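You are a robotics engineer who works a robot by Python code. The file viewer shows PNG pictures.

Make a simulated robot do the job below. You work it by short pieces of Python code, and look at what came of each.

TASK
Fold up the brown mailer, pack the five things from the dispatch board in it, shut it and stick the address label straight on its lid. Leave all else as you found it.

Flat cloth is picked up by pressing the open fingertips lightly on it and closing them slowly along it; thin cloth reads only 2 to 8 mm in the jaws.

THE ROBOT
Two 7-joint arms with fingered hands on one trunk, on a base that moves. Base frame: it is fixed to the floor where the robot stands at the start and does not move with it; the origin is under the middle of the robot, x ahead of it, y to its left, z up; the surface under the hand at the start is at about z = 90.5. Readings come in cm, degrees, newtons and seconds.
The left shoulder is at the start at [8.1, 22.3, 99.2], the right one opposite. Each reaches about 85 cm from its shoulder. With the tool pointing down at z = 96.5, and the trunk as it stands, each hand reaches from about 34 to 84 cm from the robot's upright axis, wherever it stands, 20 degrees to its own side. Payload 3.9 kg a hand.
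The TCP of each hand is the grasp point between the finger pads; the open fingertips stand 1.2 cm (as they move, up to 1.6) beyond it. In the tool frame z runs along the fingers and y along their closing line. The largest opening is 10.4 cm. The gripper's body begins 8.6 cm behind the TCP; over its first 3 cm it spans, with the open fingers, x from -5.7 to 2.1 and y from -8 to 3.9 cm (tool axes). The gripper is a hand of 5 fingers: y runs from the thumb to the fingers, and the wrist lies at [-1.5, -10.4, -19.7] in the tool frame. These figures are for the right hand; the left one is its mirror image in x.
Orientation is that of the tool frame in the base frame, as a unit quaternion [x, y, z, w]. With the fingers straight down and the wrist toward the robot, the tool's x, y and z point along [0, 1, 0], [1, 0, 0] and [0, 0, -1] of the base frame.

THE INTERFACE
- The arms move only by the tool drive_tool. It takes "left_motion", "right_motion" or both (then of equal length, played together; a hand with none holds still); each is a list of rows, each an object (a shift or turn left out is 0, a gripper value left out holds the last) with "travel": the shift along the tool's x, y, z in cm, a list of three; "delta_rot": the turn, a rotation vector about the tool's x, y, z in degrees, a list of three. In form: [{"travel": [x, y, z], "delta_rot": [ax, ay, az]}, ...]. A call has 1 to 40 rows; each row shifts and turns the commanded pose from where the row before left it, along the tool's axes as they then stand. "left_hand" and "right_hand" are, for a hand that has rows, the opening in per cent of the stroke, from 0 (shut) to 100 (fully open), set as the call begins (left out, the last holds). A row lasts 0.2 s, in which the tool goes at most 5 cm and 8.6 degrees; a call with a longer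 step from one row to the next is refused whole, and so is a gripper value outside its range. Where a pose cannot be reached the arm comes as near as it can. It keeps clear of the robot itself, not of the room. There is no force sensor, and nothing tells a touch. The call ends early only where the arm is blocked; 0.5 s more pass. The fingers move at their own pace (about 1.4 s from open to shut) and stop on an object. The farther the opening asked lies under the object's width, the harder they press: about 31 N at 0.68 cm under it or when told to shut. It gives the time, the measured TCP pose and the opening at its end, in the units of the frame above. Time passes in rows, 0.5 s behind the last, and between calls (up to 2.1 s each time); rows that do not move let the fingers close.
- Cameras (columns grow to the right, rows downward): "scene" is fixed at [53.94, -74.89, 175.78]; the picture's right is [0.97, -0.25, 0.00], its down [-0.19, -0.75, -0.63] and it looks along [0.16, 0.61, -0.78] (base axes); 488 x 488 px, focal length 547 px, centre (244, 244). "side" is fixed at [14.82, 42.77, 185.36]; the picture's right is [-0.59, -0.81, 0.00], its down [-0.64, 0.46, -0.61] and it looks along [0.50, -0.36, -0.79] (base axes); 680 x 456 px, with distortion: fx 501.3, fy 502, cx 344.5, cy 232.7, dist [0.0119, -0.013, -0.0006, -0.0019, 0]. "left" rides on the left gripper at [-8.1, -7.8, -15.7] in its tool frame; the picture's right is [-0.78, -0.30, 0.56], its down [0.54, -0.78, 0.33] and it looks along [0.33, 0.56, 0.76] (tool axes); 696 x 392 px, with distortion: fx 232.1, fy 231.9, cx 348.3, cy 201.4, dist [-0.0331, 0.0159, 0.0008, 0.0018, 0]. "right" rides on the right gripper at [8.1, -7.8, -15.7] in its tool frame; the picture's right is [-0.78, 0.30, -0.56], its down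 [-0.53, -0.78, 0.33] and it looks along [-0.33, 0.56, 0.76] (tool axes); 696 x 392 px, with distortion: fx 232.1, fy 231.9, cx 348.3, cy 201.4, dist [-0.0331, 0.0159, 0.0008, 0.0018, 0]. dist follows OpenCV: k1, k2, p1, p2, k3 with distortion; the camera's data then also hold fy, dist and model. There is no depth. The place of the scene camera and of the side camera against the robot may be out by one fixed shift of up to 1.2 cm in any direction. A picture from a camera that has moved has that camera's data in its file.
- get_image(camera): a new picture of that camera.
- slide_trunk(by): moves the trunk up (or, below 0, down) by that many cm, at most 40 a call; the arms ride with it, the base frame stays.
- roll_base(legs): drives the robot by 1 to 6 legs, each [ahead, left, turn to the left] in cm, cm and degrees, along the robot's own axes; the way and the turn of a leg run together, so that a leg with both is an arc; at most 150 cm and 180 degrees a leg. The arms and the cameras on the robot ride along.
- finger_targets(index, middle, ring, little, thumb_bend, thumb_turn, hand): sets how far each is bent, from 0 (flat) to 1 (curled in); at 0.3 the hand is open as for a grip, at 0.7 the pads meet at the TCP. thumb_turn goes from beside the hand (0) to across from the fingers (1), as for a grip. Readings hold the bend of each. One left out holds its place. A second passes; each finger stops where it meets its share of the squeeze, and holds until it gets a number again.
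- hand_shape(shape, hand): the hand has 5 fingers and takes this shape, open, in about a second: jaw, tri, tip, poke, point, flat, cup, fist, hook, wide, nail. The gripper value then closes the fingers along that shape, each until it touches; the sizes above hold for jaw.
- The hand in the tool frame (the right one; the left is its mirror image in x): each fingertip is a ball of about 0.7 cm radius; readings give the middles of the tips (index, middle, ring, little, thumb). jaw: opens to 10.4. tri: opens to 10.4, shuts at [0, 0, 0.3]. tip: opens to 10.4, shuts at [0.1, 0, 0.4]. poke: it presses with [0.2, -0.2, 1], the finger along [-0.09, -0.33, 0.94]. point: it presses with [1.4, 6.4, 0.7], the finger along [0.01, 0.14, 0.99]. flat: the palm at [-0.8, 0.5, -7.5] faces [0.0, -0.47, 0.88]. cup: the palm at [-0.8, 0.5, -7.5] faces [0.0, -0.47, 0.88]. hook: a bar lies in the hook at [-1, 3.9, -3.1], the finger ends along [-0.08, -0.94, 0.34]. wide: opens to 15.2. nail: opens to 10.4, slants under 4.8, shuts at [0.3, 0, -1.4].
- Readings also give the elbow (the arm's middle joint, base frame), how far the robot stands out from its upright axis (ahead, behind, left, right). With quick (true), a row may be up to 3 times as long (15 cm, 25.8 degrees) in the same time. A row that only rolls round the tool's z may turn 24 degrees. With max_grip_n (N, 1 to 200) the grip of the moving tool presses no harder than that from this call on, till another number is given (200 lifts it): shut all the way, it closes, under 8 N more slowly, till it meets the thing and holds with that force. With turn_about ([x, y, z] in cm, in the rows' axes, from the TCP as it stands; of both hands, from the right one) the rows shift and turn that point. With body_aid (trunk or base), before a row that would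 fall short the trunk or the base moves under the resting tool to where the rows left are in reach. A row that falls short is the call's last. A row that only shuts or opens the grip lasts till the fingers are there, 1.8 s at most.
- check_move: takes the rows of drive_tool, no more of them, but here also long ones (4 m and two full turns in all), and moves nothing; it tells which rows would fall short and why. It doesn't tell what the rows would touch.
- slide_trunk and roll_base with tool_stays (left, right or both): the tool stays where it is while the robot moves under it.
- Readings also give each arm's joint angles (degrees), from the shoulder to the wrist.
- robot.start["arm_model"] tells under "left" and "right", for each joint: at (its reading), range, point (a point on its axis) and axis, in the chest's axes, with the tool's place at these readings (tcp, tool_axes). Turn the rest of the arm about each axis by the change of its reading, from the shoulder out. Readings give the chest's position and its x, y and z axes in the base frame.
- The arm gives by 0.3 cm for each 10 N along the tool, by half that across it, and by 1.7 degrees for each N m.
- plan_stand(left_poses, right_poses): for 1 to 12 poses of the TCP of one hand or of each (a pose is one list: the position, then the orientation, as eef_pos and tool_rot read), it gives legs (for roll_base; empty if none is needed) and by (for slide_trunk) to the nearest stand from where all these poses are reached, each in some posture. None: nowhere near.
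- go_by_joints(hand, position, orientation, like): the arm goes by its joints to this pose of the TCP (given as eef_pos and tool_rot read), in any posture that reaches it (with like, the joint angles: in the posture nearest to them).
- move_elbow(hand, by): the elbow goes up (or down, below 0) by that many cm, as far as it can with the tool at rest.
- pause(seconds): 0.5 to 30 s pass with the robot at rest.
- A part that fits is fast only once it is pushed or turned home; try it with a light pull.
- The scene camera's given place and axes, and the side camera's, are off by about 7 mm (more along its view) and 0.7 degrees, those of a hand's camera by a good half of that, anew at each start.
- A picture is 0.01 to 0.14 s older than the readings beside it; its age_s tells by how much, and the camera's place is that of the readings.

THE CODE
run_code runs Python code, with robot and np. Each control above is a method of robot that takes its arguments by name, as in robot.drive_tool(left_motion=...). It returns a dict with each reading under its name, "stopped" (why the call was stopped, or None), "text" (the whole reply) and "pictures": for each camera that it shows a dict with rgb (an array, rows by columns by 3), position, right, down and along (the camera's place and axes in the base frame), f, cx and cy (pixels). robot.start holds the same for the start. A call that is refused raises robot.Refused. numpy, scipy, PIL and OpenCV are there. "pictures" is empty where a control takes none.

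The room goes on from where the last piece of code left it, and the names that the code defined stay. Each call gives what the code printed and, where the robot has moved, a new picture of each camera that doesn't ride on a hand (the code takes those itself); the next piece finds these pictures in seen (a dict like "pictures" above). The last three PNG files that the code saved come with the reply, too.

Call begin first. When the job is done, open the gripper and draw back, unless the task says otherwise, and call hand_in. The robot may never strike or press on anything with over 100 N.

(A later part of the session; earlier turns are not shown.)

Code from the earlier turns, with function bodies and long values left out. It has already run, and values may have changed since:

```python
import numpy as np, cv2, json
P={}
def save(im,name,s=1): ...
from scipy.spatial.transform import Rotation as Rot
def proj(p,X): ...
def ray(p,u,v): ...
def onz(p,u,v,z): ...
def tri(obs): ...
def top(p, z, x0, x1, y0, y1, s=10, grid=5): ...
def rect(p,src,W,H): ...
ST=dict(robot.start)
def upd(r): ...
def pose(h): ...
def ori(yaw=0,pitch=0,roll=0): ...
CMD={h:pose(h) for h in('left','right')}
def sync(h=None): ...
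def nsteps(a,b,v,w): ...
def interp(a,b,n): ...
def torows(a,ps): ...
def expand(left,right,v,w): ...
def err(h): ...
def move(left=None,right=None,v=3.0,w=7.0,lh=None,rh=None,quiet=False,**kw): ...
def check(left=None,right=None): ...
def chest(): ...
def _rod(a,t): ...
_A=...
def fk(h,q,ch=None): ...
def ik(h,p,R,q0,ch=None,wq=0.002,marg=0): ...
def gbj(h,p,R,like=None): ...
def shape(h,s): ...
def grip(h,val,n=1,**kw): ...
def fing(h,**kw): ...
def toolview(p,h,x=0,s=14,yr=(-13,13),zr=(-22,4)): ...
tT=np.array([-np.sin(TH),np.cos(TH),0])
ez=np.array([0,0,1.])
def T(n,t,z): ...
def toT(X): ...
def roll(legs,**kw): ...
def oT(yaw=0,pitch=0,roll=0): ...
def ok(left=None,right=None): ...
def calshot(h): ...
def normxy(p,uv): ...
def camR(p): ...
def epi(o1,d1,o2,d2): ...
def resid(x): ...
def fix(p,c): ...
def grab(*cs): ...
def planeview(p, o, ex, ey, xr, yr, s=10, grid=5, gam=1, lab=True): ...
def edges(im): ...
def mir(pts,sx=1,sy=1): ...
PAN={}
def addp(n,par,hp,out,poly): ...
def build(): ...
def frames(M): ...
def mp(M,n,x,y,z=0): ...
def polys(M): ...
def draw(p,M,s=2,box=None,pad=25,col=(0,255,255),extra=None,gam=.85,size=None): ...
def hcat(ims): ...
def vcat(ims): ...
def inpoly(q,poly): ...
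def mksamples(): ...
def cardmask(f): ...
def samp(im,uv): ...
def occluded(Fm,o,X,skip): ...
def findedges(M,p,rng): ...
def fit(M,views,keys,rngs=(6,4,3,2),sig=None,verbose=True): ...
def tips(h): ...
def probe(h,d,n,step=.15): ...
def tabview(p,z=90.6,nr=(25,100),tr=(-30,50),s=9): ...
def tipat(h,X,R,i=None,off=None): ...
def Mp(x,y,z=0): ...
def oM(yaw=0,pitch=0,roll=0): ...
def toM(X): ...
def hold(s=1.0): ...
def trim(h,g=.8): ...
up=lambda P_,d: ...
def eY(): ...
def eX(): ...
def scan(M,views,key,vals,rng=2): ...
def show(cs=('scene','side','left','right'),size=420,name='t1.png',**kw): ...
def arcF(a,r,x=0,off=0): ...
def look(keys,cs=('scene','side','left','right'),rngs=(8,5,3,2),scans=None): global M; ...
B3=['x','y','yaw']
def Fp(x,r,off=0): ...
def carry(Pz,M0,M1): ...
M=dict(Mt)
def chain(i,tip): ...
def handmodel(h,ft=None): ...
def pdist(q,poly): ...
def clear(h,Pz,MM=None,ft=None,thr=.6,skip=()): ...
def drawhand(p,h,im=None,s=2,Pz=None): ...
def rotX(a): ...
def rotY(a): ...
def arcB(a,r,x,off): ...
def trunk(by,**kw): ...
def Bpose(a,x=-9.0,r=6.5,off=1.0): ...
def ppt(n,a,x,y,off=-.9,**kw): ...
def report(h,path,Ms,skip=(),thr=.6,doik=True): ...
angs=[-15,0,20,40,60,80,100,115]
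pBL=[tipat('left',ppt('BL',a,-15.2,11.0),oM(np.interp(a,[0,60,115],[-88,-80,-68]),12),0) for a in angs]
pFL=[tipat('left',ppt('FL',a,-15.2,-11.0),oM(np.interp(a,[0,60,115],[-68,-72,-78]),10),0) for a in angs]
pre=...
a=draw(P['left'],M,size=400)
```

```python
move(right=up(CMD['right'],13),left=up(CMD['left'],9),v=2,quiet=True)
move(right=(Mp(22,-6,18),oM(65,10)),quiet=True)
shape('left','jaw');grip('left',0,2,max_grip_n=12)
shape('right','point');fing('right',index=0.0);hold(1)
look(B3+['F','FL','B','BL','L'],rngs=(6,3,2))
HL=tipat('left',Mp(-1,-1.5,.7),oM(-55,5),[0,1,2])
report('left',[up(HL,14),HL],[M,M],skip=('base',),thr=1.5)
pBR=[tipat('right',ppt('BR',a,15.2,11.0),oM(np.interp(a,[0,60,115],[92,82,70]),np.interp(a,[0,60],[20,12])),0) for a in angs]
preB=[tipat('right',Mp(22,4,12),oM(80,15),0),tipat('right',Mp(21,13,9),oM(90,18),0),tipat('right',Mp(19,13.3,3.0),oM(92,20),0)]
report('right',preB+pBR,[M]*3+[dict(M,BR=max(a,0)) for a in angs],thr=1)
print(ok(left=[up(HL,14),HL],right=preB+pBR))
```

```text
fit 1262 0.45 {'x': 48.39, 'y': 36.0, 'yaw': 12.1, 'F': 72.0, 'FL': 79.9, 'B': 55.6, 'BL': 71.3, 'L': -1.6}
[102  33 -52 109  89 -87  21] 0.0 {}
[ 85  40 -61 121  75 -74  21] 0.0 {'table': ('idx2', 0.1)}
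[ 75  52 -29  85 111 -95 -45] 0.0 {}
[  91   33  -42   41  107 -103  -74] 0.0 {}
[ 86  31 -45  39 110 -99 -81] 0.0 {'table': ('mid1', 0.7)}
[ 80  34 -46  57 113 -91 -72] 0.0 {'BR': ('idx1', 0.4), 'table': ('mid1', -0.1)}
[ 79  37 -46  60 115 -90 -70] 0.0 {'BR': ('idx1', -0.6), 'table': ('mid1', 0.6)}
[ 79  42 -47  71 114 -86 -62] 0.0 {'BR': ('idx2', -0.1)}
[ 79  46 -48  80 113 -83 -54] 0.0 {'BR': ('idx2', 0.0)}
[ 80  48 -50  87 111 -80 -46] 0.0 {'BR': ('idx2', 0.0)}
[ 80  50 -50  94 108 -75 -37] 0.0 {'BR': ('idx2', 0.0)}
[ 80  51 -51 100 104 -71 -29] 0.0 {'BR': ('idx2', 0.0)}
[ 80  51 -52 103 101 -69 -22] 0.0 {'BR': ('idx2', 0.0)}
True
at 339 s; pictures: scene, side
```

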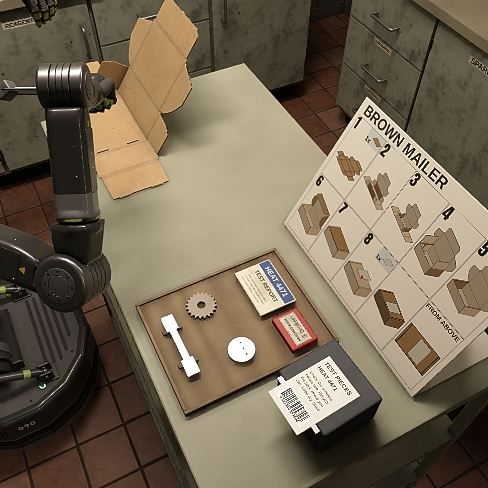

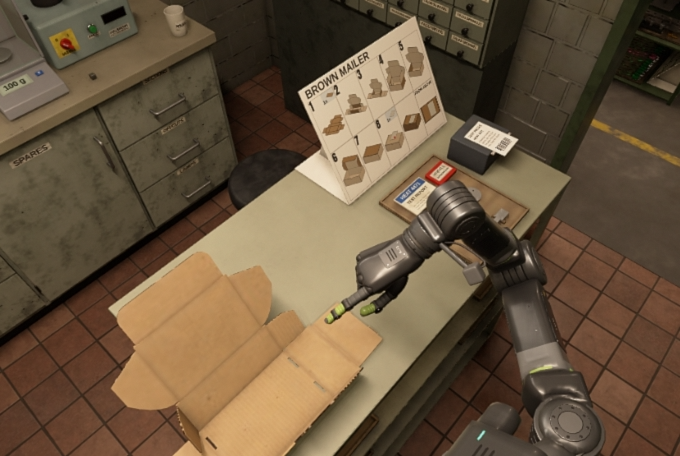

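```python
angs2=[-8,0,20,40,60,80,100,115]
pBR=[tipat('right',ppt('BR',a,15.2,11.3),oM(np.interp(a,[0,60,115],[92,82,70]),9),0) for a in angs2]
preB=[tipat('right',Mp(22,4,12),oM(80,10),0),tipat('right',Mp(21,13,9),oM(90,9),0),tipat('right',Mp(19,12.3,3.0),oM(92,9),0)]
print([clear('right',p,thr=.8,skip=('BR',)) for p in preB+pBR])
move(left=up(HL,14),right=preB[0],quiet=True);trim('left');trim('right')
move(left=up(HL,1.5),v=2,quiet=True);trim('left',.5)
move(left=up(HL,-.4),v=.6)
move(right=preB[1:],v=2,quiet=True)
move(right=pBR,v=.8,w=4)
move(right=[pBR[-2],pBR[-3],(pBR[-3][0]+eX()*7+ez*3,pBR[-3][1])],v=1)
look(B3+['B','BR'],scans={'BR':np.arange(40,110,4)})
pFR=[tipat('right',ppt('FR',a,15.2,-11.0),oM(np.interp(a,[0,60,115],[60,68,76]),10),0) for a in angs]
preF=[tipat('right',Mp(22,0,14),oM(75,10),0),tipat('right',Mp(21,-12,12),oM(65,10),0),tipat('right',Mp(16,-11.5,4),oM(60,10),0)]
print([clear('right',p,thr=.8,skip=('FR',)) for p in preF+pFR])
assert ok(right=preF+pFR)
move(right=preF,v=2.5,quiet=True)
move(right=pFR,v=.8,w=4)
move(right=[pFR[-2],pFR[-3],(pFR[-3][0]+eX()*7+ez*6,pFR[-3][1])],v=1)
look(B3+['F','FR','B','BR'],scans={'FR':np.arange(40,110,4)})
show(('scene','right'))
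```

```text
[{}, {}, {}, {}, {}, {}, {}, {}, {}, {}, {}]
left [45.71 36.21 91.87] err [0.05 0.02 0.5 ] 0.4 w 0.01 q [ 85  40 -59 121  75 -74  21]
STOPPED stopped in row 7 (right hand): the arm was blocked; the commanded pose is now the measured one {'right': (array([10.02, -4.26, -2.58]), 21.4)}
Traceback (most recent call last):
  File "code49", line 10, in <module>
    move(right=pBR,v=.8,w=4)
    ~~~~^^^^^^^^^^^^^^^^^^^^
  File "code5", line 46, in move
    raise RuntimeError('stopped')
RuntimeError: stopped
at 351 s; pictures: scene, side
```

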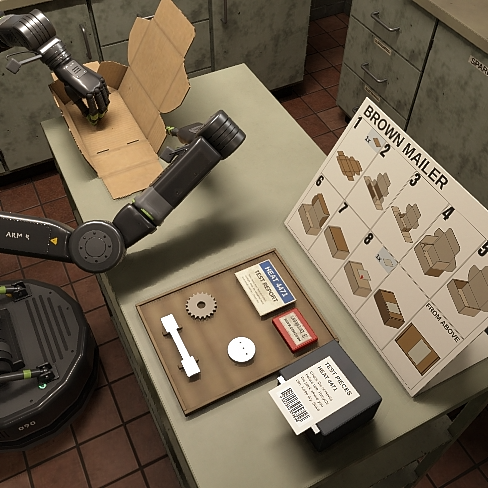

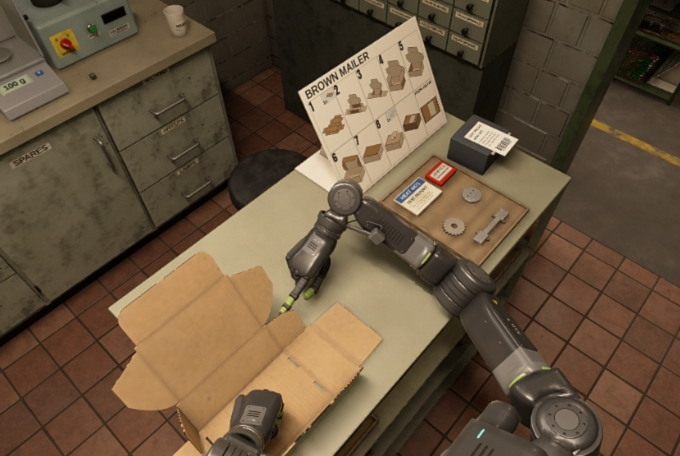

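```python
print(toT(ST['right_elbow']),ST['right_joint angles'],toT(fk('right',ST['right_joint angles'])[2]).round(1))
print(toT(ST['left_elbow']))
print(toM(tips('right')).round(1),clear('right',pose('right'),thr=1.5))
grab('scene','side','right');save(hcat([draw(P['scene'],M,4,box=(50,170,220,300),col=None),draw(P['side'],M,4,box=(390,240,540,370),col=None)]),'t1.png')
```

```text
[ 41.23643774 -17.86159015  98.01      ] [83.4, 32.5, -41.2, 60.1, 99.9, -97.9, -64.3] [[ 13.4   5.6 104.6]
 [ 13.4  -1.4 104.6]
 [ 21.4  -6.6 102.2]
 [ 41.  -17.8  97.9]
 [ 50.4 -17.1 100.9]
 [ 68.6 -12.7 109.5]
 [ 68.6  -8.7 105.7]]
[38.58139615 63.10736226 98.68      ]
[[14.9 11.2  4.5]
 [25.6 13.5  6. ]
 [25.8 15.1  6.6]
 [25.9 16.2  6.9]
 [21.5 10.6  3.6]] {'BR': ('idx2', -0.1)}
at 351 s; pictures: t1.png
```

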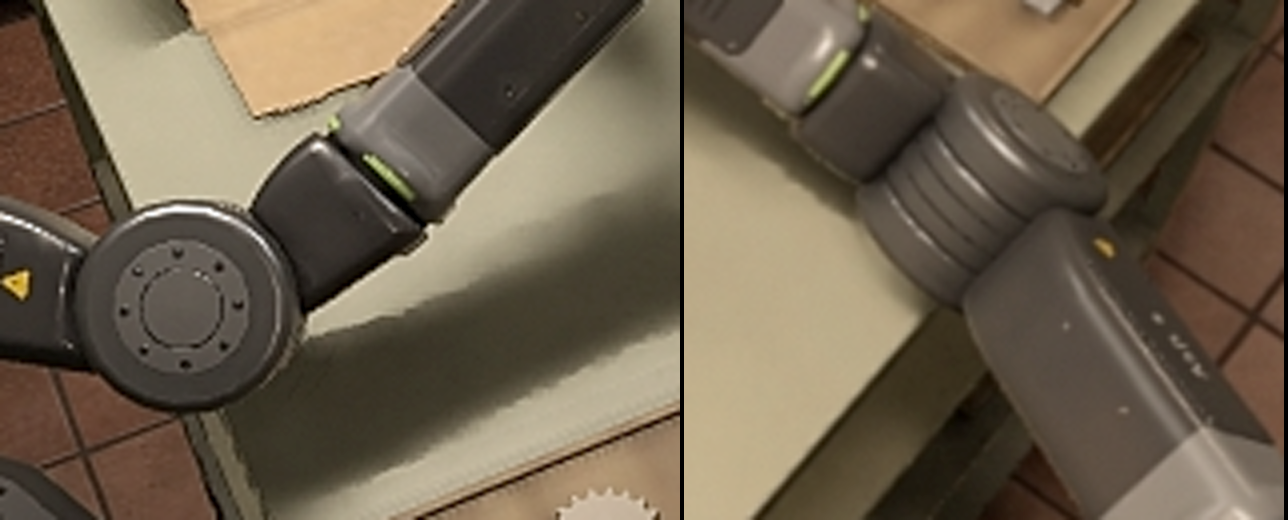

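```python
def elbow(h,by):
    r=upd(robot.move_elbow(hand=h,by=by)); print(h,'elbow',r['stopped'],toT(ST[h+'_elbow']).round(1),np.round(ST[h+'_joint angles']),err(h)); return r
elbow('right',12)
move(right=(CMD['right'][0]+eX()*5+eY()*1+ez*1,None),v=1)
r=upd(robot.slide_trunk(by=7,tool_stays='both'));print(r['stopped'],ST['chest position'],err('left'),err('right'))
print(toT(ST['right_elbow']).round(1),toT(ST['left_elbow']).round(1))
```

```text
right elbow None [ 39.4 -20.8 109.1] [ 111.   40. -102.   60.  144.  -76.  -78.] (array([-0.05, -0.15,  0.03]), 0.1)
right [67.92 10.34 92.41] err [ 0.19 -0.06  0.08] 0.2 w 5.21 q [110  40 -99  50 142 -85 -82]
None [2.32, 21.95, 112.39] (array([ 0.09, -0.02,  0.49]), 0.5) (array([0.19, 0.11, 0.03]), 0.2)
[ 39.5 -17.4 112.2] [ 35.2  63.6 103. ]
at 356 s; pictures: scene, side
```

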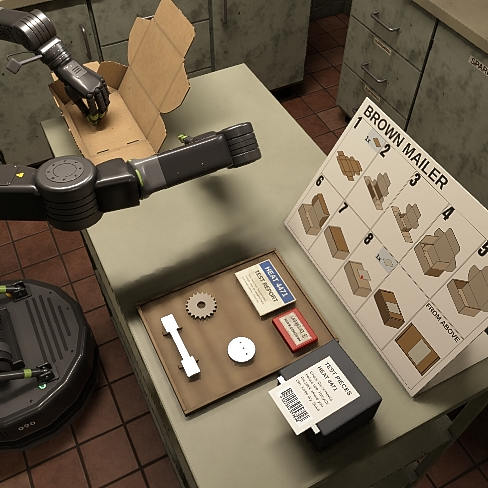

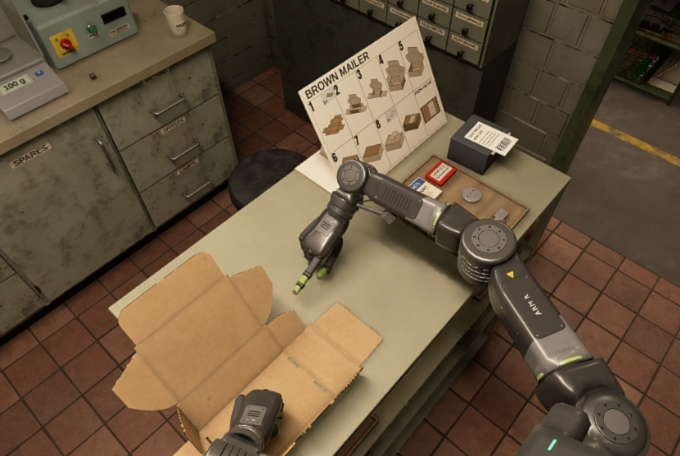

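```python
def simq(h,ps):
    q=np.array(ST[h+'_joint angles'],float);out=[];rg=_A[h]['rg']
    for p,R in ps:
        Rm=R.as_matrix()
        for it in range(3):
            pp,RR,pts,axs=fk(h,q);e=np.r_[p-pp,Rot.from_matrix(Rm@RR.T).as_rotvec()*30]
            J=np.vstack([np.cross(axs,pp-pts).T,axs.T*30])
            q=np.clip(q+np.degrees(J.T@np.linalg.solve(J@J.T+4*np.eye(6),e)),rg[:,0],rg[:,1])
        out.append((q.copy(),fk(h,q)[2]))
    return out
OBS={'table':([41.1,-65,0],[96.8,32.1,90.62]),'tray':([43.5,-50.5,90],[73.5,-27,94]),'printer':([57,-64,90],[76,-50,100]),
     'board0':([77,-66,90],[97,-22.5,99]),'board1':([81.5,-66,99],[97,-22.5,108]),'board2':([86,-66,108],[97,-22.5,118])}
def boxd(X,lo,hi):
    q=toT(X);return np.linalg.norm(np.maximum(0,np.maximum(np.array(lo)-q,q-np.array(hi))),axis=-1)
def armclear(h,ps):
    best=(99,None)
    for (q,pts),Pz in zip(simq(h,ps),ps):
        X=np.array([pts[3],(pts[3]+pts[2])/2,pts[3]*.66+pts[5]*.34,pts[3]*.33+pts[5]*.67,pts[5],Pz[0]+Pz[1].apply([8.6 if h=='right' else -8.6,-8.6,-16.8])]);r=np.array([9.5,7,6.5,5.5,5.5,2.3])
        for n,(lo,hi) in OBS.items():
            d=boxd(X,lo,hi)-r
            if d.min()<best[0]: best=(round(float(d.min()),1),(n,['elbow','upper','fore1','fore2','wrist','cam'][d.argmin()]))
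    return best
_move=move
def move(left=None,right=None,v=3.0,w=7.0,marg=1.0,**kw):
    out=expand(left,right,max(v,2),max(w,5))
    for h in out:
        c=armclear(h,out[h])
        if c[0]<marg: raise RuntimeError(f'{h} arm too near: {c}')
    return _move(left=left,right=right,v=v,w=w,**kw)
look(B3+['B','BR','F'],rngs=(6,3,2))
pBR=[tipat('right',ppt('BR',a,15.2,11.3),oM(np.interp(a,[0,60,115],[90,82,70]),9),0) for a in angs2]
assert ok(right=pBR)
move(right=pBR,v=.8,w=4)
move(right=[pBR[-2],pBR[-3],(pBR[-3][0]+eX()*7+ez*3,pBR[-3][1])],v=1)
look(B3+['B','BR'],scans={'BR':np.arange(40,110,4)})
pFR=[tipat('right',ppt('FR',a,15.2,-11.0),oM(np.interp(a,[0,60,115],[60,68,76]),10),0) for a in angs]
preF=[tipat('right',Mp(22,0,14),oM(75,10),0),tipat('right',Mp(21,-12,12),oM(65,10),0),tipat('right',Mp(16,-11.5,4),oM(60,10),0)]
print([clear('right',p,thr=.8,skip=('FR',)) for p in preF+pFR])
assert ok(right=preF+pFR)
move(right=preF,v=2.5,quiet=True)
move(right=pFR,v=.8,w=4)
move(right=[pFR[-2],pFR[-3],(pFR[-3][0]+eX()*7+ez*6,pFR[-3][1])],v=1)
look(B3+['F','FR','B','BR'],scans={'FR':np.arange(40,110,4)})
show(('scene','right'))
```

```text
fit 1038 0.33 {'x': 48.37, 'y': 35.97, 'yaw': 12.3, 'B': 57.2, 'BR': 1.3, 'F': 71.6}
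right [55.74 18.66 92.84] err [ 0.22 -0.08 -0.13] 0.3 w 5.19 q [ 106   53 -108   98  123  -41  -40]
right [59.21  9.1  95.8 ] err [ 0.22 -0.09 -0.08] 0.1 w 4.84 q [ 104   58 -100   83  135  -62  -64]
fit 1051 0.43 {'x': 47.62, 'y': 36.69, 'yaw': 12.0, 'B': 61.0, 'BR': 67.8}
[{}, {}, {}, {}, {}, {}, {}, {}, {}, {}, {}]
right [46.59 17.96 92.33] err [-0.04  0.02 -0.17] 0.2 w 5.17 q [100  62 -99 117 113 -42 -33]
right [47.65  8.13 98.45] err [-0.1  -0.09 -0.  ] 0.2 w 5.17 q [106  77 -94 115 122 -56 -39]
fit 391 0.55 {'x': 47.75, 'y': 37.75, 'yaw': 11.7, 'F': 75.1, 'FR': 59.6, 'B': 60.2, 'BR': 53.2}
at 377 s; pictures: scene, side, t1.png
```

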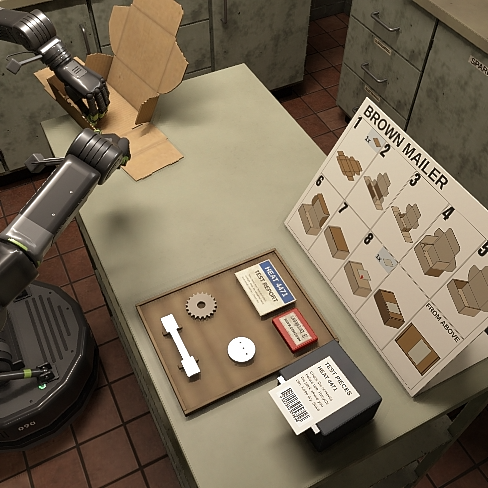

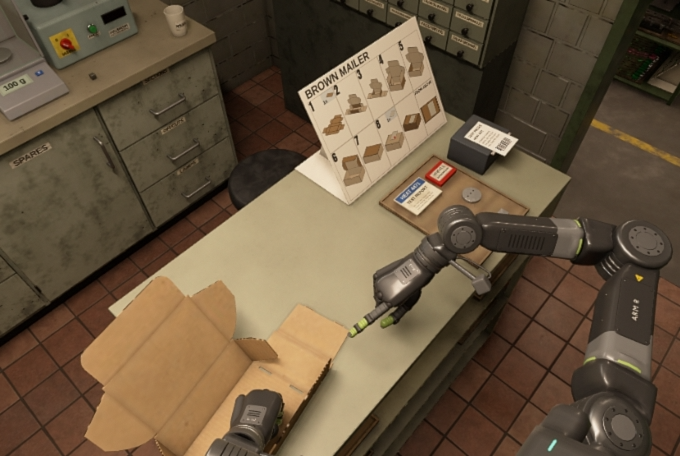

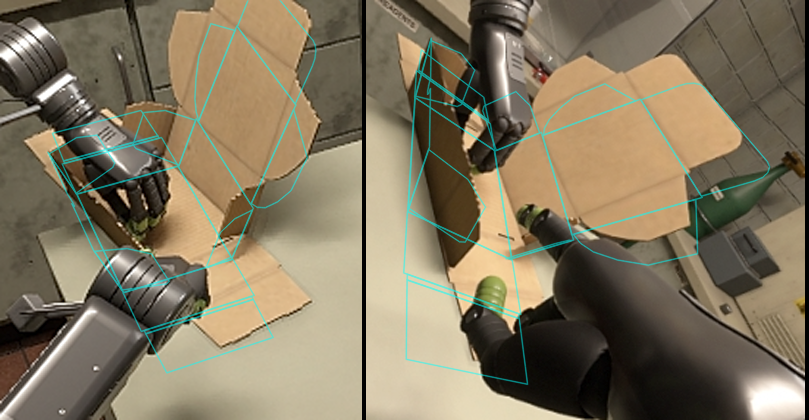

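```python
def score(MM,views,rng=3,sd=2):
    s=0;Fm=frames(MM)
    for p in views:
        for n,lp,u,nn,w in findedges(MM,p,rng):
            d=((proj(p,lp@Fm[n][0].T+Fm[n][1])-u)*nn).sum(1); s+=(w*np.exp(-.5*(d/sd)**2)).sum()
    return s
S_=P['scene']
a=onz(S_,137,180,90.8);b=onz(S_,184,156,90.8);print(a,b)
d=(b-a)/np.linalg.norm(b-a);M['yaw']=np.degrees(np.arctan2(d[1],d[0]));c=(a+b)/2-25.8*np.array([d[1],-d[0],0]);M['x'],M['y']=c[:2]
M.update(F=72,B=58,BR=68,FR=20)
V=grab('scene','side','left','right')
M=fit(M,V,B3+['B'],rngs=(12,8,5,3))
M=scan(M,V,'FR',np.arange(-5,100,5))
M=fit(M,V,B3+['B','F','FR','BR','FL','BL','L'],rngs=(5,3,2))
print(toT(Mp(0,0)),M['yaw']-12.4,toM(tips('left')).round(2),err('left'))
show()
```

```text
[53.38795888 13.99822266 90.8       ] [64.85507952 19.03681147 90.8       ]
fit 976 0.46 {'x': 48.44, 'y': 39.94, 'yaw': 23.9, 'B': 60.8}
fit 1016 0.4 {'x': 48.42, 'y': 39.93, 'yaw': 23.9, 'B': 60.7, 'F': 78.7, 'FR': 3.3, 'BR': 67.9, 'FL': 83.5, 'BL': 73.3, 'L': -1.5}
[55.86732923 28.60498138 90.8       ] 11.454462528317075 [[ 3.35 -4.19  0.83]
 [ 2.15 -2.98  0.81]
 [ 1.75 -1.39  1.04]
 [ 1.18  0.09  2.38]
 [ 2.42 -3.99  0.97]] (array([ 0.09, -0.08,  0.56]), 0.3)
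at 377 s; pictures: t1.png
```

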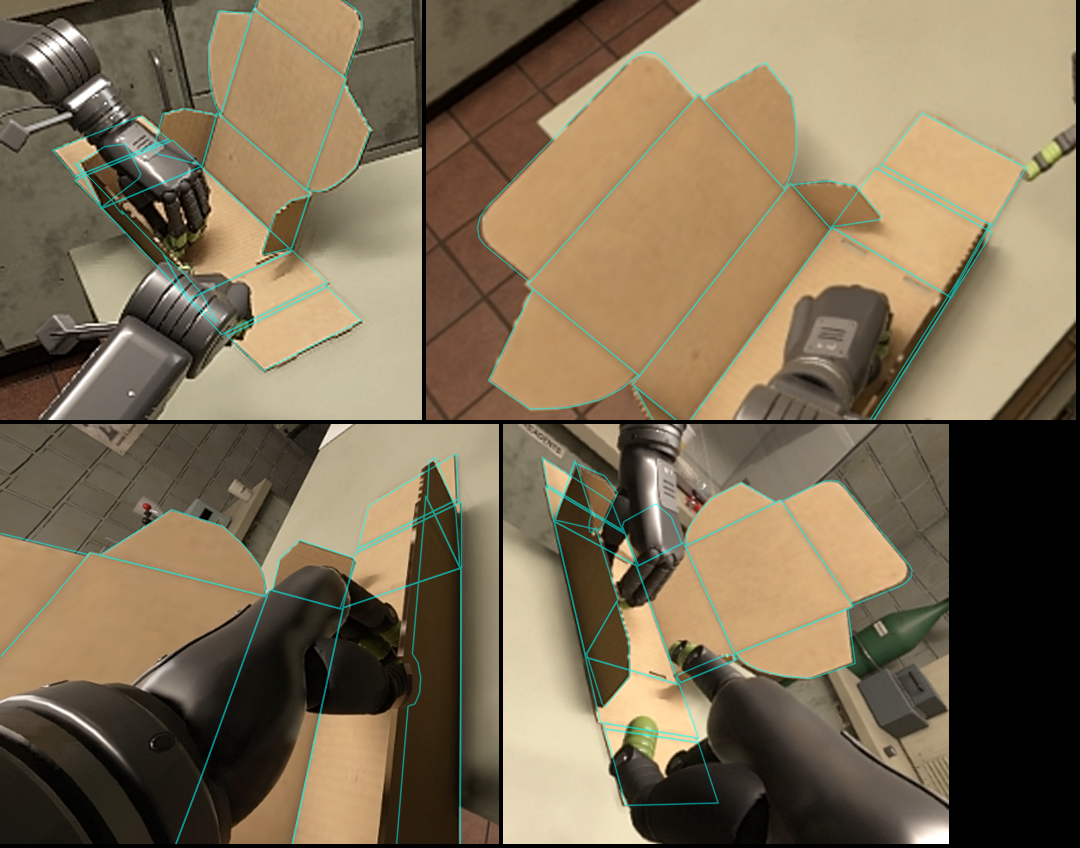

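```python
sync('left');move(left=up(CMD['left'],-.5),v=.5);print(toM(tips('left'))[:,2].round(2))
move(right=up(CMD['right'],10),quiet=True)
shape('right','tri');grip('right',40,2);hold(1)
RG=oM(3,90-M['F'])
G1=(mp(M,'FR',13.0,-6.9-4.6,-.1),RG);G0=(G1[0]+RG.apply([0,0,-7]),RG)
report('right',[G0,G1],[M,M])
print(ok(right=[up(G0,3),G0,G1,(G1[0]-tT*10,RG)]))
```

```text
left [45.75 36.1  91.92] err [ 0.   -0.01  0.49] 0.5 w 0.01 q [ 72  41 -65 117  68 -64  16]
[0.83 0.8  1.03 2.37 0.96]
[104  40 -83 134  57 -85  80] 0.0 {}
[ 97  40 -91 133  43 -81  83] 0.0 {}
True
at 384 s; pictures: scene, side
```

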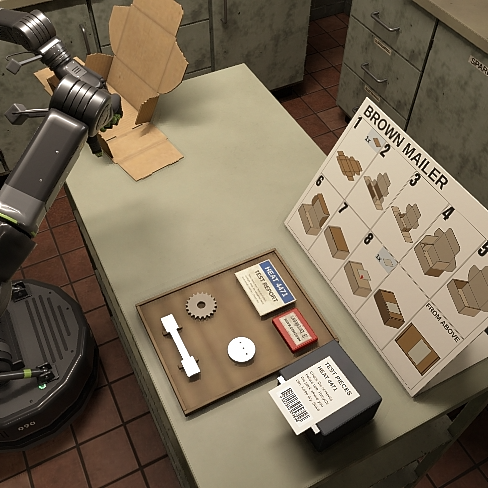

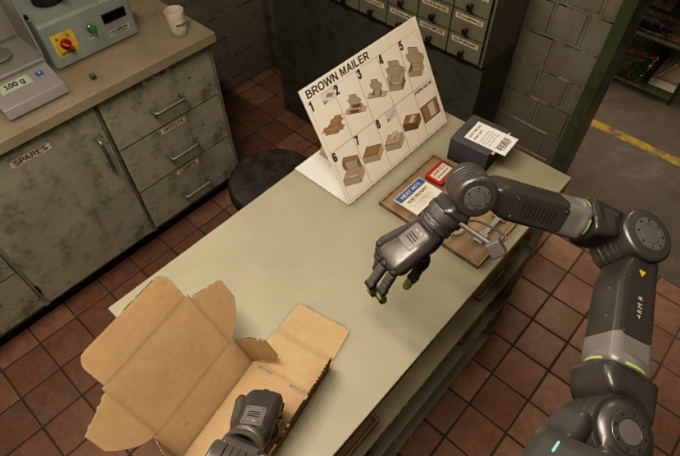

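```python
move(right=[up(G0,3),G0],quiet=True);trim('right')
move(right=G1,v=1.2)
grip('right',0,2,max_grip_n=25);print(ST['right_width'],np.round(toM(tips('right'))[[0,1,4]],2))
probe('left',[0,0,1],4,.35)
move(left=up(CMD['left'],3),v=1)
trim('left',1)
d=-tT*6
move(right=(CMD['right'][0]+d,None),left=(CMD['left'][0]+d+ez*8,None),v=.8)
M['x']+=d[0];M['y']+=d[1]
look(B3+['F','FR','B'],rngs=(12,8,5,3,2));print(toT(Mp(0,0)),M['yaw']-12.4)
show(('scene','side'))
```

```text
right [46.58 24.88 95.  ] err [-0.   -0.02 -0.32] 0.2 w 4.11 q [ 112   38 -106  134   46  -73   92]
0.0 [[12.15 -7.23  3.94]
 [13.82 -7.42  3.8 ]
 [13.04 -8.53  3.83]]
[45.75 36.11 91.78] [0.14 0.1  0.17] 0.4 tips z [91.66 91.63 91.86 93.2  91.89] [ 0.75  0.37  0.12  0.33 -0.06  0.05]
[45.75 36.11 92.13] [ 0.25  0.31 -0.07] 0.2 tips z [91.76 91.74 91.97 93.3  92.  ] [ 0.75  0.37  0.12  0.33 -0.06  0.05]
[45.75 36.11 92.48] [ 0.02  0.05 -0.02] 0.3 tips z [92.16 92.14 92.37 93.7  92.4 ] [ 0.75  0.37  0.12  0.33 -0.06  0.05]
[45.75 36.11 92.83] [-0.03  0.09  0.1 ] 0.1 tips z [92.63 92.61 92.84 94.17 92.87] [ 0.75  0.37  0.12  0.33 -0.06  0.05]
left [45.8  36.14 95.93] err [0.05 0.03 0.1 ] 0.1 w 0.01 q [ 77  40 -63 117  73 -69  17]
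left [ 47.14  30.27 103.79] err [ 0.05 -0.01 -0.14] 0.0 w 0.01 q [ 88  28 -61 110  76 -77  23]
right [47.91 18.98 95.21] err [ 0.04 -0.06 -0.11] 0.3 w 0.0 q [ 112   52 -108  137   45  -67   84]
fit 827 0.41 {'x': 48.96, 'y': 33.9, 'yaw': 27.7, 'F': 81.0, 'FR': -6.5, 'B': 59.4}
[55.09337978 22.5968566  90.8       ] 15.294179041020678
at 398 s; pictures: scene, side, t1.png
```

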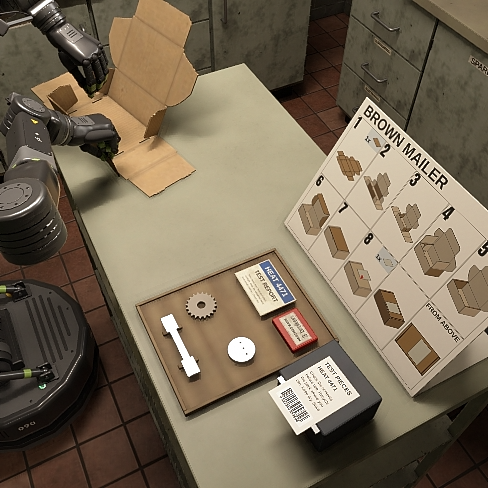

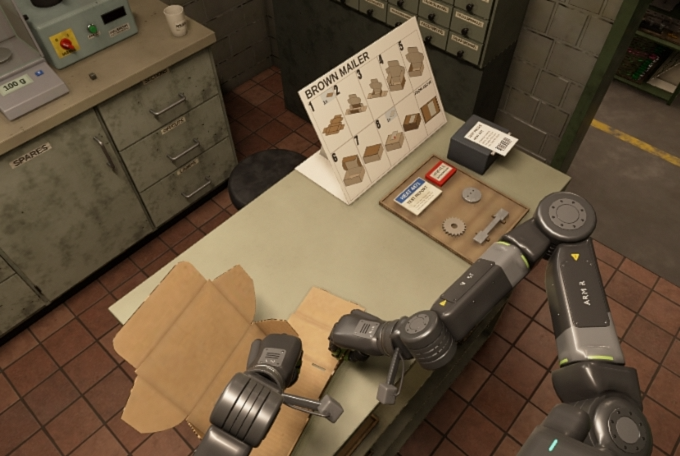

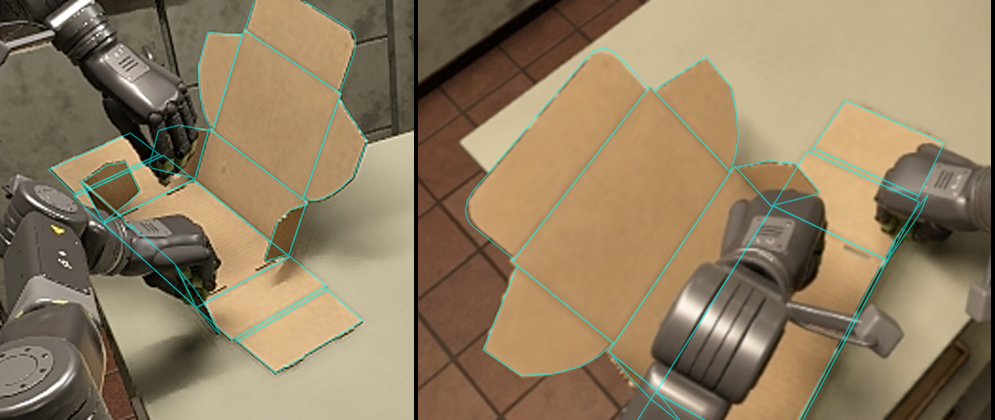

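```python
M['FR']=0
def press(h,x,y,R,d=.45,idx=[0,1,2],above=11):
    H=tipat(h,Mp(x,y,.75),R,idx)
    move(**{h:up(H,above)},quiet=True);trim(h)
    move(**{h:up(H,1.3)},v=2,quiet=True);trim(h,.5)
    move(**{h:up(H,-d)},v=.7,quiet=True);print('press',h,err(h),toM(tips(h))[:,2].round(2));return H
HL=tipat('left',Mp(-3.5,-.5,.75),oM(-65,5),[0,1,2]);print(clear('left',HL,thr=1.2))
def about(Pz,o,ax,a):
    dR=Rot.from_rotvec(np.array(ax)/np.linalg.norm(ax)*np.radians(a));return (o+dR.apply(Pz[0]-o),dR*Pz[1])
def hinge(n,MM=None):
    MM=MM or M;p=PAN[n];R,t=frames(MM)[p['par']];return R@p['hp']+t,R@np.cross(p['out'],ez)
o,ax=hinge('FR')
path=[about(CMD['right'],o,ax,a) for a in(20,40,60,80,95,108)]
report('right',path,[dict(M,FR=a) for a in(20,40,60,80,95,108)],skip=('FR',))
press('left',-3.5,-.5,oM(-65,5))
print(ok(right=path))
```

```text
{'base': ('mid2', -0.0), 'table': ('mid2', 0.1)}
[ 111   57 -107  132   54  -50   55] 0.0 {}
[ 108   58 -103  124   76  -41   18] 0.0 {}
[101  56 -94 115 100 -45 -21] 0.0 {}
[ 96  50 -87 106 114 -58 -48] 0.0 {}
[ 94  45 -83  99 119 -68 -63] 0.0 {'F': ('idx1', 0.4)}
[ 93  40 -81  94 121 -77 -74] 0.0 {'F': ('idx1', -0.1)}
press left (array([ 0.05, -0.19,  0.59]), 0.4) [0.76 0.81 1.05 2.39 1.07]
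True
at 402 s; pictures: scene, side
```

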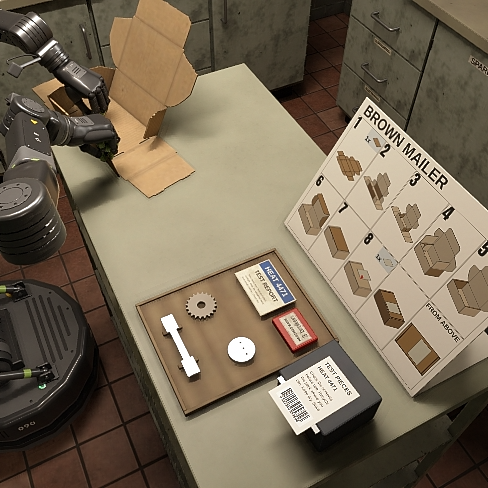

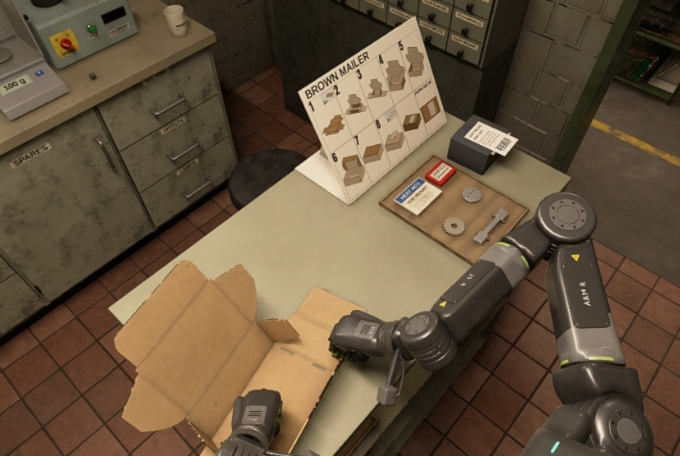

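```python
path=[about(CMD['right'],o,ax,a) for a in(15,30,45,60,75,90,105)]
move(right=path,v=.8,w=4,max_grip_n=8)
M['FR']=105;look(B3+['F','FR'],rngs=(8,5,3,2))
move(right=path[-2],v=.8,w=4,quiet=True)
grip('right',35,3)
move(right=(CMD['right'][0]+CMD['right'][1].apply([0,0,-9]),None),v=1.5)
look(B3+['F','FR','B','BR','FL','BL'],scans={'FR':np.arange(40,110,4)})
show(('scene','right'))
```

```text
right [48.72 22.36 95.57] err [-0.09  0.04 -0.12] 0.3 w 0.07 q [ 106   41 -100   95  131  -67  -78]
fit 959 0.49 {'x': 48.94, 'y': 33.85, 'yaw': 27.0, 'F': 80.7, 'FR': 92.6}
right [ 47.94  20.93 104.29] err [-0.03  0.09 -0.28] 0.2 w 3.66 q [116  48 -97 101 132 -65 -59]
fit 1021 0.47 {'x': 48.95, 'y': 33.87, 'yaw': 27.0, 'F': 80.0, 'FR': 59.3, 'B': 59.6, 'BR': 68.9, 'FL': 84.0, 'BL': 74.1}
at 413 s; pictures: scene, side, t1.png
```

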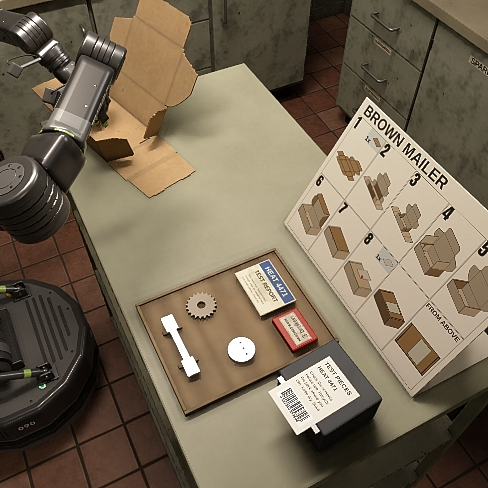

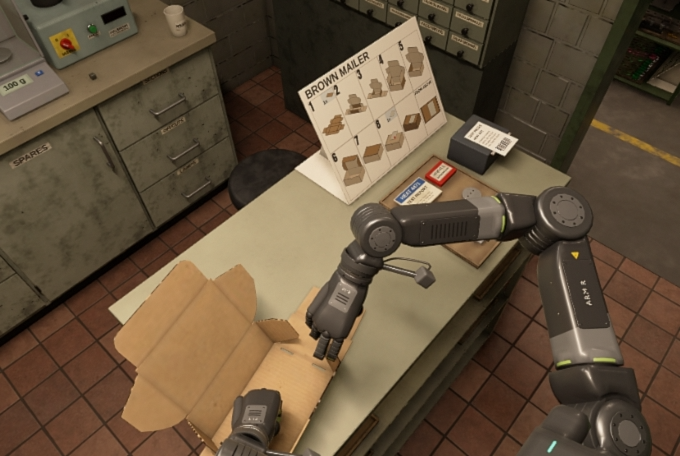

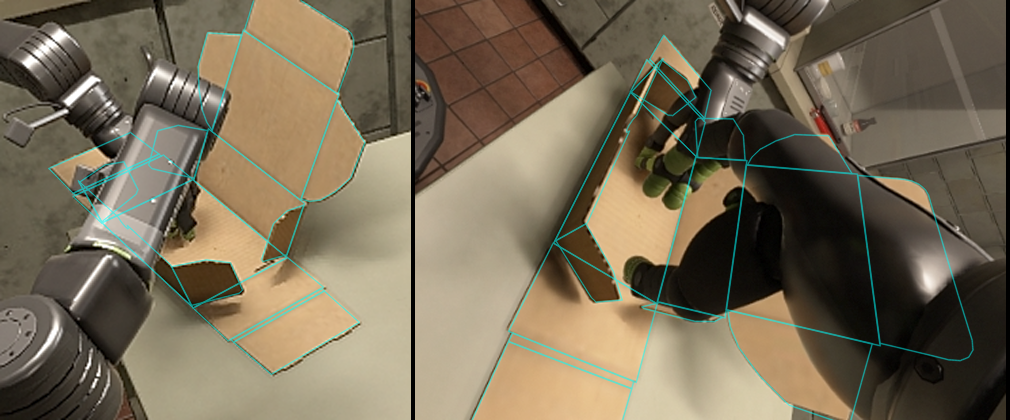

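```python
move(right=(CMD['right'][0]+eX()*6,oM(75,12)),quiet=True)
shape('right','point');fing('right',index=0.0);hold(.7)
aa=[45,60,80,100,118]
pFR=[tipat('right',ppt('FR',a,15.4,-11.0),oM(np.interp(a,[0,60,115],[60,68,76]),10),0) for a in aa]
print([clear('right',p,dict(M,FR=max(a,59)),thr=.8) for p,a in zip([up(pFR[0],6)]+pFR,[0]+aa)])
assert ok(right=[up(pFR[0],8)]+pFR)
move(right=[up(pFR[0],8),pFR[0]],v=2,quiet=True)
move(right=pFR[1:],v=.6,w=4)
move(right=pFR[-2::-1],v=.25)
move(right=(CMD['right'][0]+eX()*5+ez*7,None),v=2)
look(B3+['F','FR','B','BR','FL','BL'],scans={'FR':np.arange(40,110,4)})
print(toT(Mp(0,0)),M['yaw']-12.4)
```

```text
[{}, {}, {'FR': ('idx2', 0.0)}, {'FR': ('idx2', 0.0)}, {'FR': ('idx2', 0.0)}, {'FR': ('idx2', 0.0)}]
right [53.58 16.67 92.57] err [ 0.25  0.1  -0.27] 0.5 w 4.95 q [ 101   52 -101   91  136  -58  -67]
right [52.84 10.42 92.1 ] err [ 0.08  0.09 -0.41] 0.6 w 5.21 q [ 101   64 -103   98  133  -54  -64]
right [55.32  5.96 99.26] err [ 0.29  0.08 -0.25] 0.5 w 5.14 q [106  66 -97  90 136 -68 -64]
fit 1138 0.41 {'x': 48.94, 'y': 33.94, 'yaw': 26.9, 'F': 77.3, 'FR': 82.6, 'B': 59.9, 'BR': 67.2, 'FL': 84.5, 'BL': 75.1}
[55.09097389 22.63755322 90.8       ] 14.53554212311248
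at 432 s; pictures: scene, side
```

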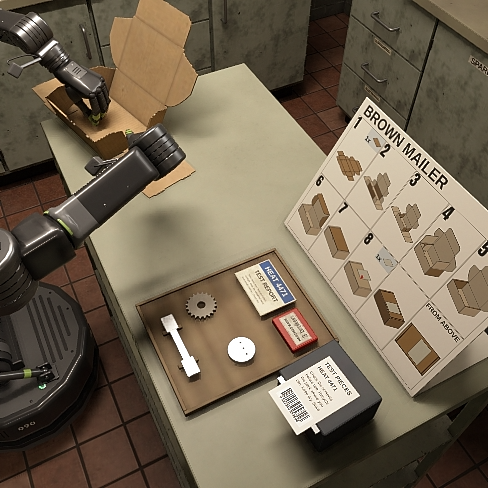

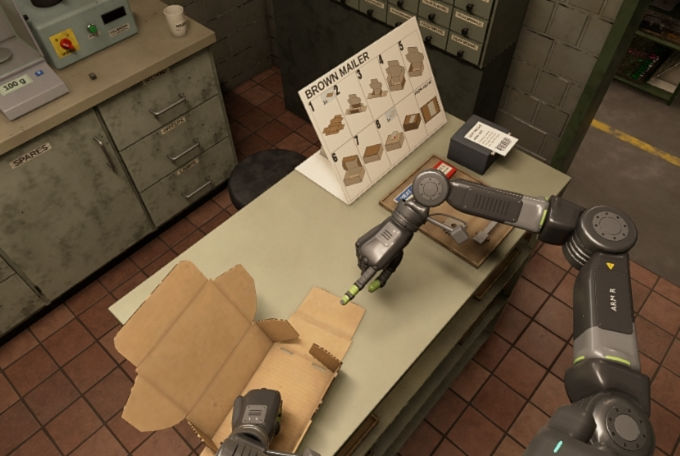

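```python
def BposeR(a,x=8.3,r=6.2,off=.95,yw=100,pi=22): return tipat('right',arcB(a,r,x,off),rotX(20)*oM(yw,pi),0)
aa=[48,60,75,85,91]
path=[BposeR(a) for a in aa]
pre=[tipat('right',Mp(22,6,10),oM(85,15),0),tipat('right',Mp(21,13,6),oM(95,18),0),BposeR(48,18)]
report('right',pre+path,[M]*3+[dict(M,B=max(a,60)) for a in aa],thr=.8)
print(ok(right=pre+path))
```

```text
[  93   20  -59    7  110 -107 -104] 1.7 {}
[  89   16  -58    7  109 -102 -111] 9.6 {}
[  87   14  -53    7  108  -97 -129] 6.9 {'table': ('thumb1', 0.8)}
[  86    6  -52    7  109  -94 -124] 4.0 {'B': ('idx1', 0.7), 'BR': ('idx1', 0.7), 'LR': ('idx0', 0.6), 'table': ('thumb1', 0.8)}
[  87    6  -53    7  109  -95 -124] 3.3 {'B': ('idx1', -0.5), 'L': ('idx2', -0.2), 'BR': ('idx1', -0.4), 'LR': ('idx1', -0.5)}
[  88    7  -53    7  110  -97 -123] 2.1 {'B': ('idx1', -0.3), 'L': ('idx2', -0.1), 'BR': ('idx1', -0.1), 'LR': ('idx1', -0.3)}
[  88    7  -54    7  111  -98 -123] 1.3 {'B': ('idx1', -0.1), 'L': ('idx2', 0.0), 'BR': ('idx1', 0.0), 'LR': ('idx1', -0.0)}
[  88    7  -55    7  112  -99 -123] 0.8 {'B': ('idx1', 0.1), 'L': ('idx2', 0.1), 'BR': ('idx1', 0.1), 'LR': ('idx1', 0.1)}
right hand would fall short: row 1, 2, 3, 4, 5, 6, 7, 8 (row 1: the arm is stretched; short by 1.5 cm and 2.0 degrees; the last pose is in reach with the trunk moved by -15.0 cm; with body_aid the robot looks for a place from which the rows are in reach)
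False
at 432 s; pictures: scene, side
```

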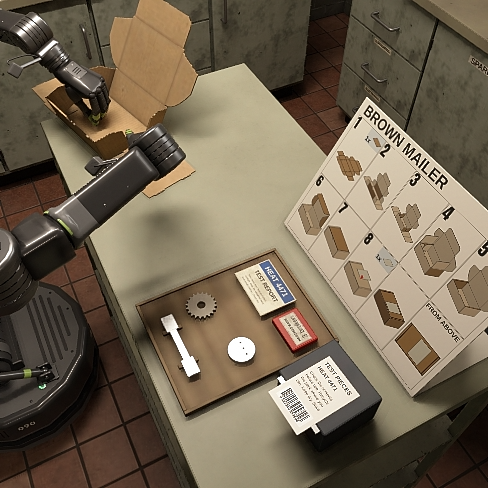

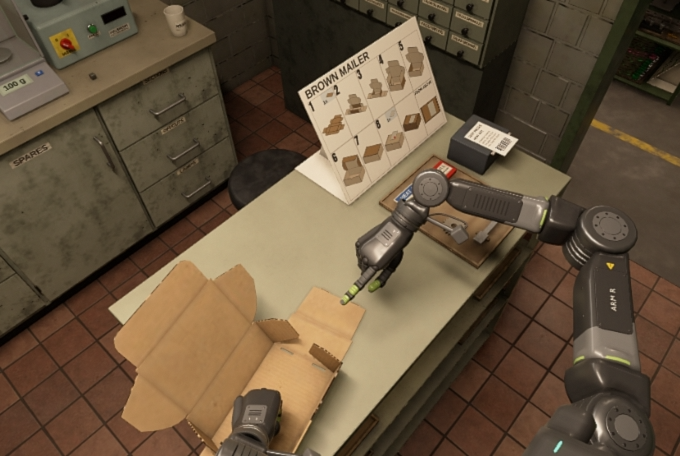

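```python
def Rax(y,z):
    z=np.array(z,float);z/=np.linalg.norm(z);y=np.array(y,float);y-=z*(y@z);y/=np.linalg.norm(y)
    return Rot.from_matrix(np.array([np.cross(y,z),y,z]).T)
def lidgrip(MM,s=1,x=7.8,y=16.4,tilt=18):
    R,t=frames(MM)['L'];a=np.radians(tilt)
    return (R@np.array([s*x,y,-.1])+t,Rax(-R[:,2],-s*R[:,0]*np.cos(a)-R[:,1]*np.sin(a)))
def back(Pz,d): return (Pz[0]+Pz[1].apply([0,0,-d]),Pz[1])
move(right=(Mp(25,0,16),oM(65,15)),quiet=True)
shape('right','tri');grip('right',40,2);hold(1)
look(B3+['F','FR','B','BR','L','LR'],rngs=(4,3,2))
G1=lidgrip(M);G0=back(G1,11)
Mu=dict(M,B=88,L=-12);G2=lidgrip(Mu)
Mt=dict(Mu);Mt['x'],Mt['y']=T(52,16,0)[:2];Mt['yaw']=12.4;G3=lidgrip(Mt)
report('right',[G0,back(G1,5),G1,G2,G3],[M,M,M,Mu,Mt],thr=.8)
print(ok(right=[G0,G1,G2,G3]),armclear('right',expand(None,[G0,G1,G2,G3],2,5)['right']))
```

```text
fit 1086 0.42 {'x': 48.97, 'y': 33.95, 'yaw': 26.9, 'F': 77.0, 'FR': 83.3, 'B': 60.5, 'BR': 67.6, 'L': -2.2, 'LR': -0.5}
[ 94  26 -89  33 146 -73  28] 0.0 {}
[ 90  30 -83  51 137 -62  38] 0.0 {}
[ 86  30 -80  61 130 -56  45] 0.0 {'LR': ('ring2', -0.6)}
[ 78  41 -72  82 123 -41  39] 0.0 {'LR': ('ring2', -0.6)}
[ 77  63 -76 105 111 -27  59] 0.0 {'LR': ('ring2', -0.6)}
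True (9.5, ('board1', 'wrist'))
at 439 s; pictures: scene, side
```

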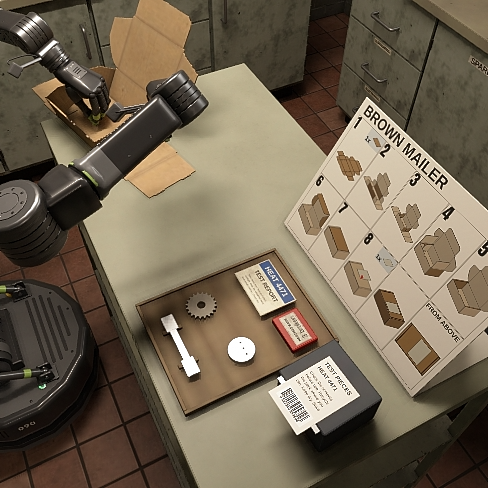

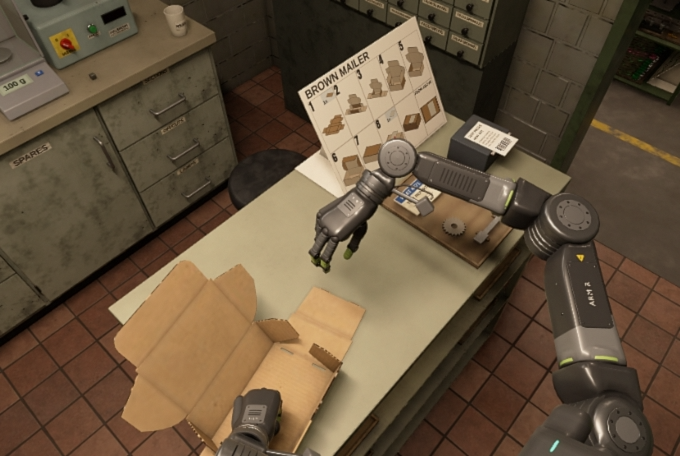

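```python
for tl_ in (4,8):
    print(tl_,clear('right',lidgrip(M,tilt=tl_,y=16.3),thr=1),clear('right',back(lidgrip(M,tilt=tl_,y=16.3),3),thr=1))
LG=dict(tilt=5,y=16.3)
G1=lidgrip(M,**LG);G0=back(G1,11);G2=lidgrip(Mu,**LG);G3=lidgrip(Mt,**LG)
print(ok(right=[G0,G1,G2,G3]),armclear('right',expand(None,[G0,G1,G2,G3],2,5)['right']))
move(right=G0);trim('right')
move(right=G1,v=1)
grab('scene','side','right','left');show(('side','right'))
```

```text
4 {'B': ('ring1', 0.2), 'L': ('ring1', 0.9), 'BR': ('ring1', 0.2), 'LR': ('ring1', 0.0)} {}
8 {'B': ('ring1', 0.3), 'BR': ('ring1', 0.4), 'LR': ('ring1', -0.1)} {}
True (6.7, ('tray', 'elbow'))
right [68.39 22.72 99.46] err [ 0.06 -0.01 -0.24] 0.2 w 4.22 q [ 81  35 -72  50 140 -63  36]
right [62.76 32.48 98.71] err [-0.17  0.21 -0.17] 0.4 w 4.22 q [ 80  34 -76  69 134 -45  48]
at 446 s; pictures: scene, side, t1.png
```

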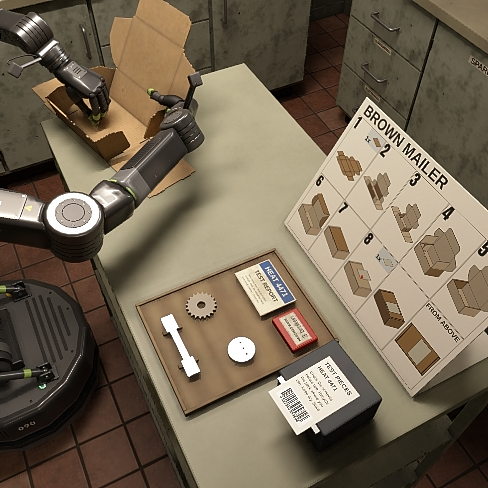

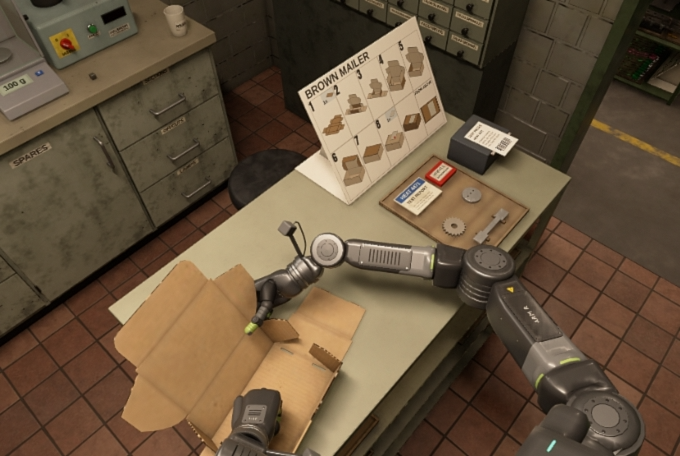

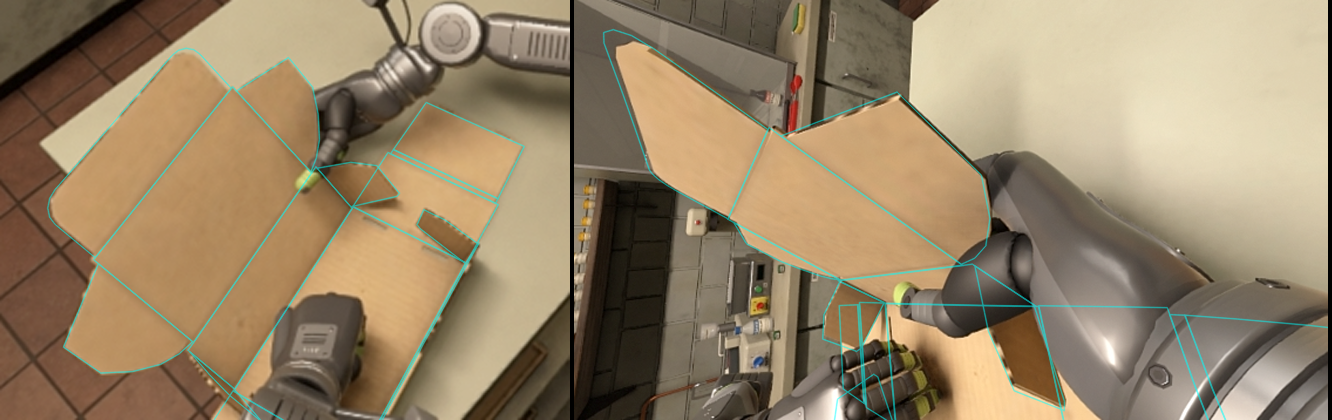

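```python
print(clear('left',pose('left'),Mu,thr=1.5))
grip('right',0,2,max_grip_n=25);print(ST['right_fingertips'])
path=[lidgrip(dict(M,B=b,L=l),**LG) for b,l in((67,-4),(74,-6),(81,-8),(88,-10))]
move(right=path,v=.5,w=2)
M.update(B=88,L=-10);look(B3+['B','L','BR','BL','LR','F'],rngs=(8,5,3,2))
show(('scene','side'))
```

```text
{'base': ('idx2', -0.1), 'table': ('idx2', 0.1)}
[[0.84, 0.44, 0.41], [-0.92, 0.54, 0.34], [-2.56, -0.64, -6.13], [-3.63, -0.68, -6.75], [0.03, -0.69, 0.17]]
right [59.15 30.55 99.99] err [-0.21  0.08 -0.14] 0.2 w 0.0 q [ 68  42 -65  84 133 -34  31]
fit 817 0.49 {'x': 48.91, 'y': 33.79, 'yaw': 25.9, 'B': 86.9, 'L': -2.2, 'BR': 67.0, 'BL': 73.7, 'LR': -1.2, 'F': 76.0}
at 451 s; pictures: scene, side, t1.png
```

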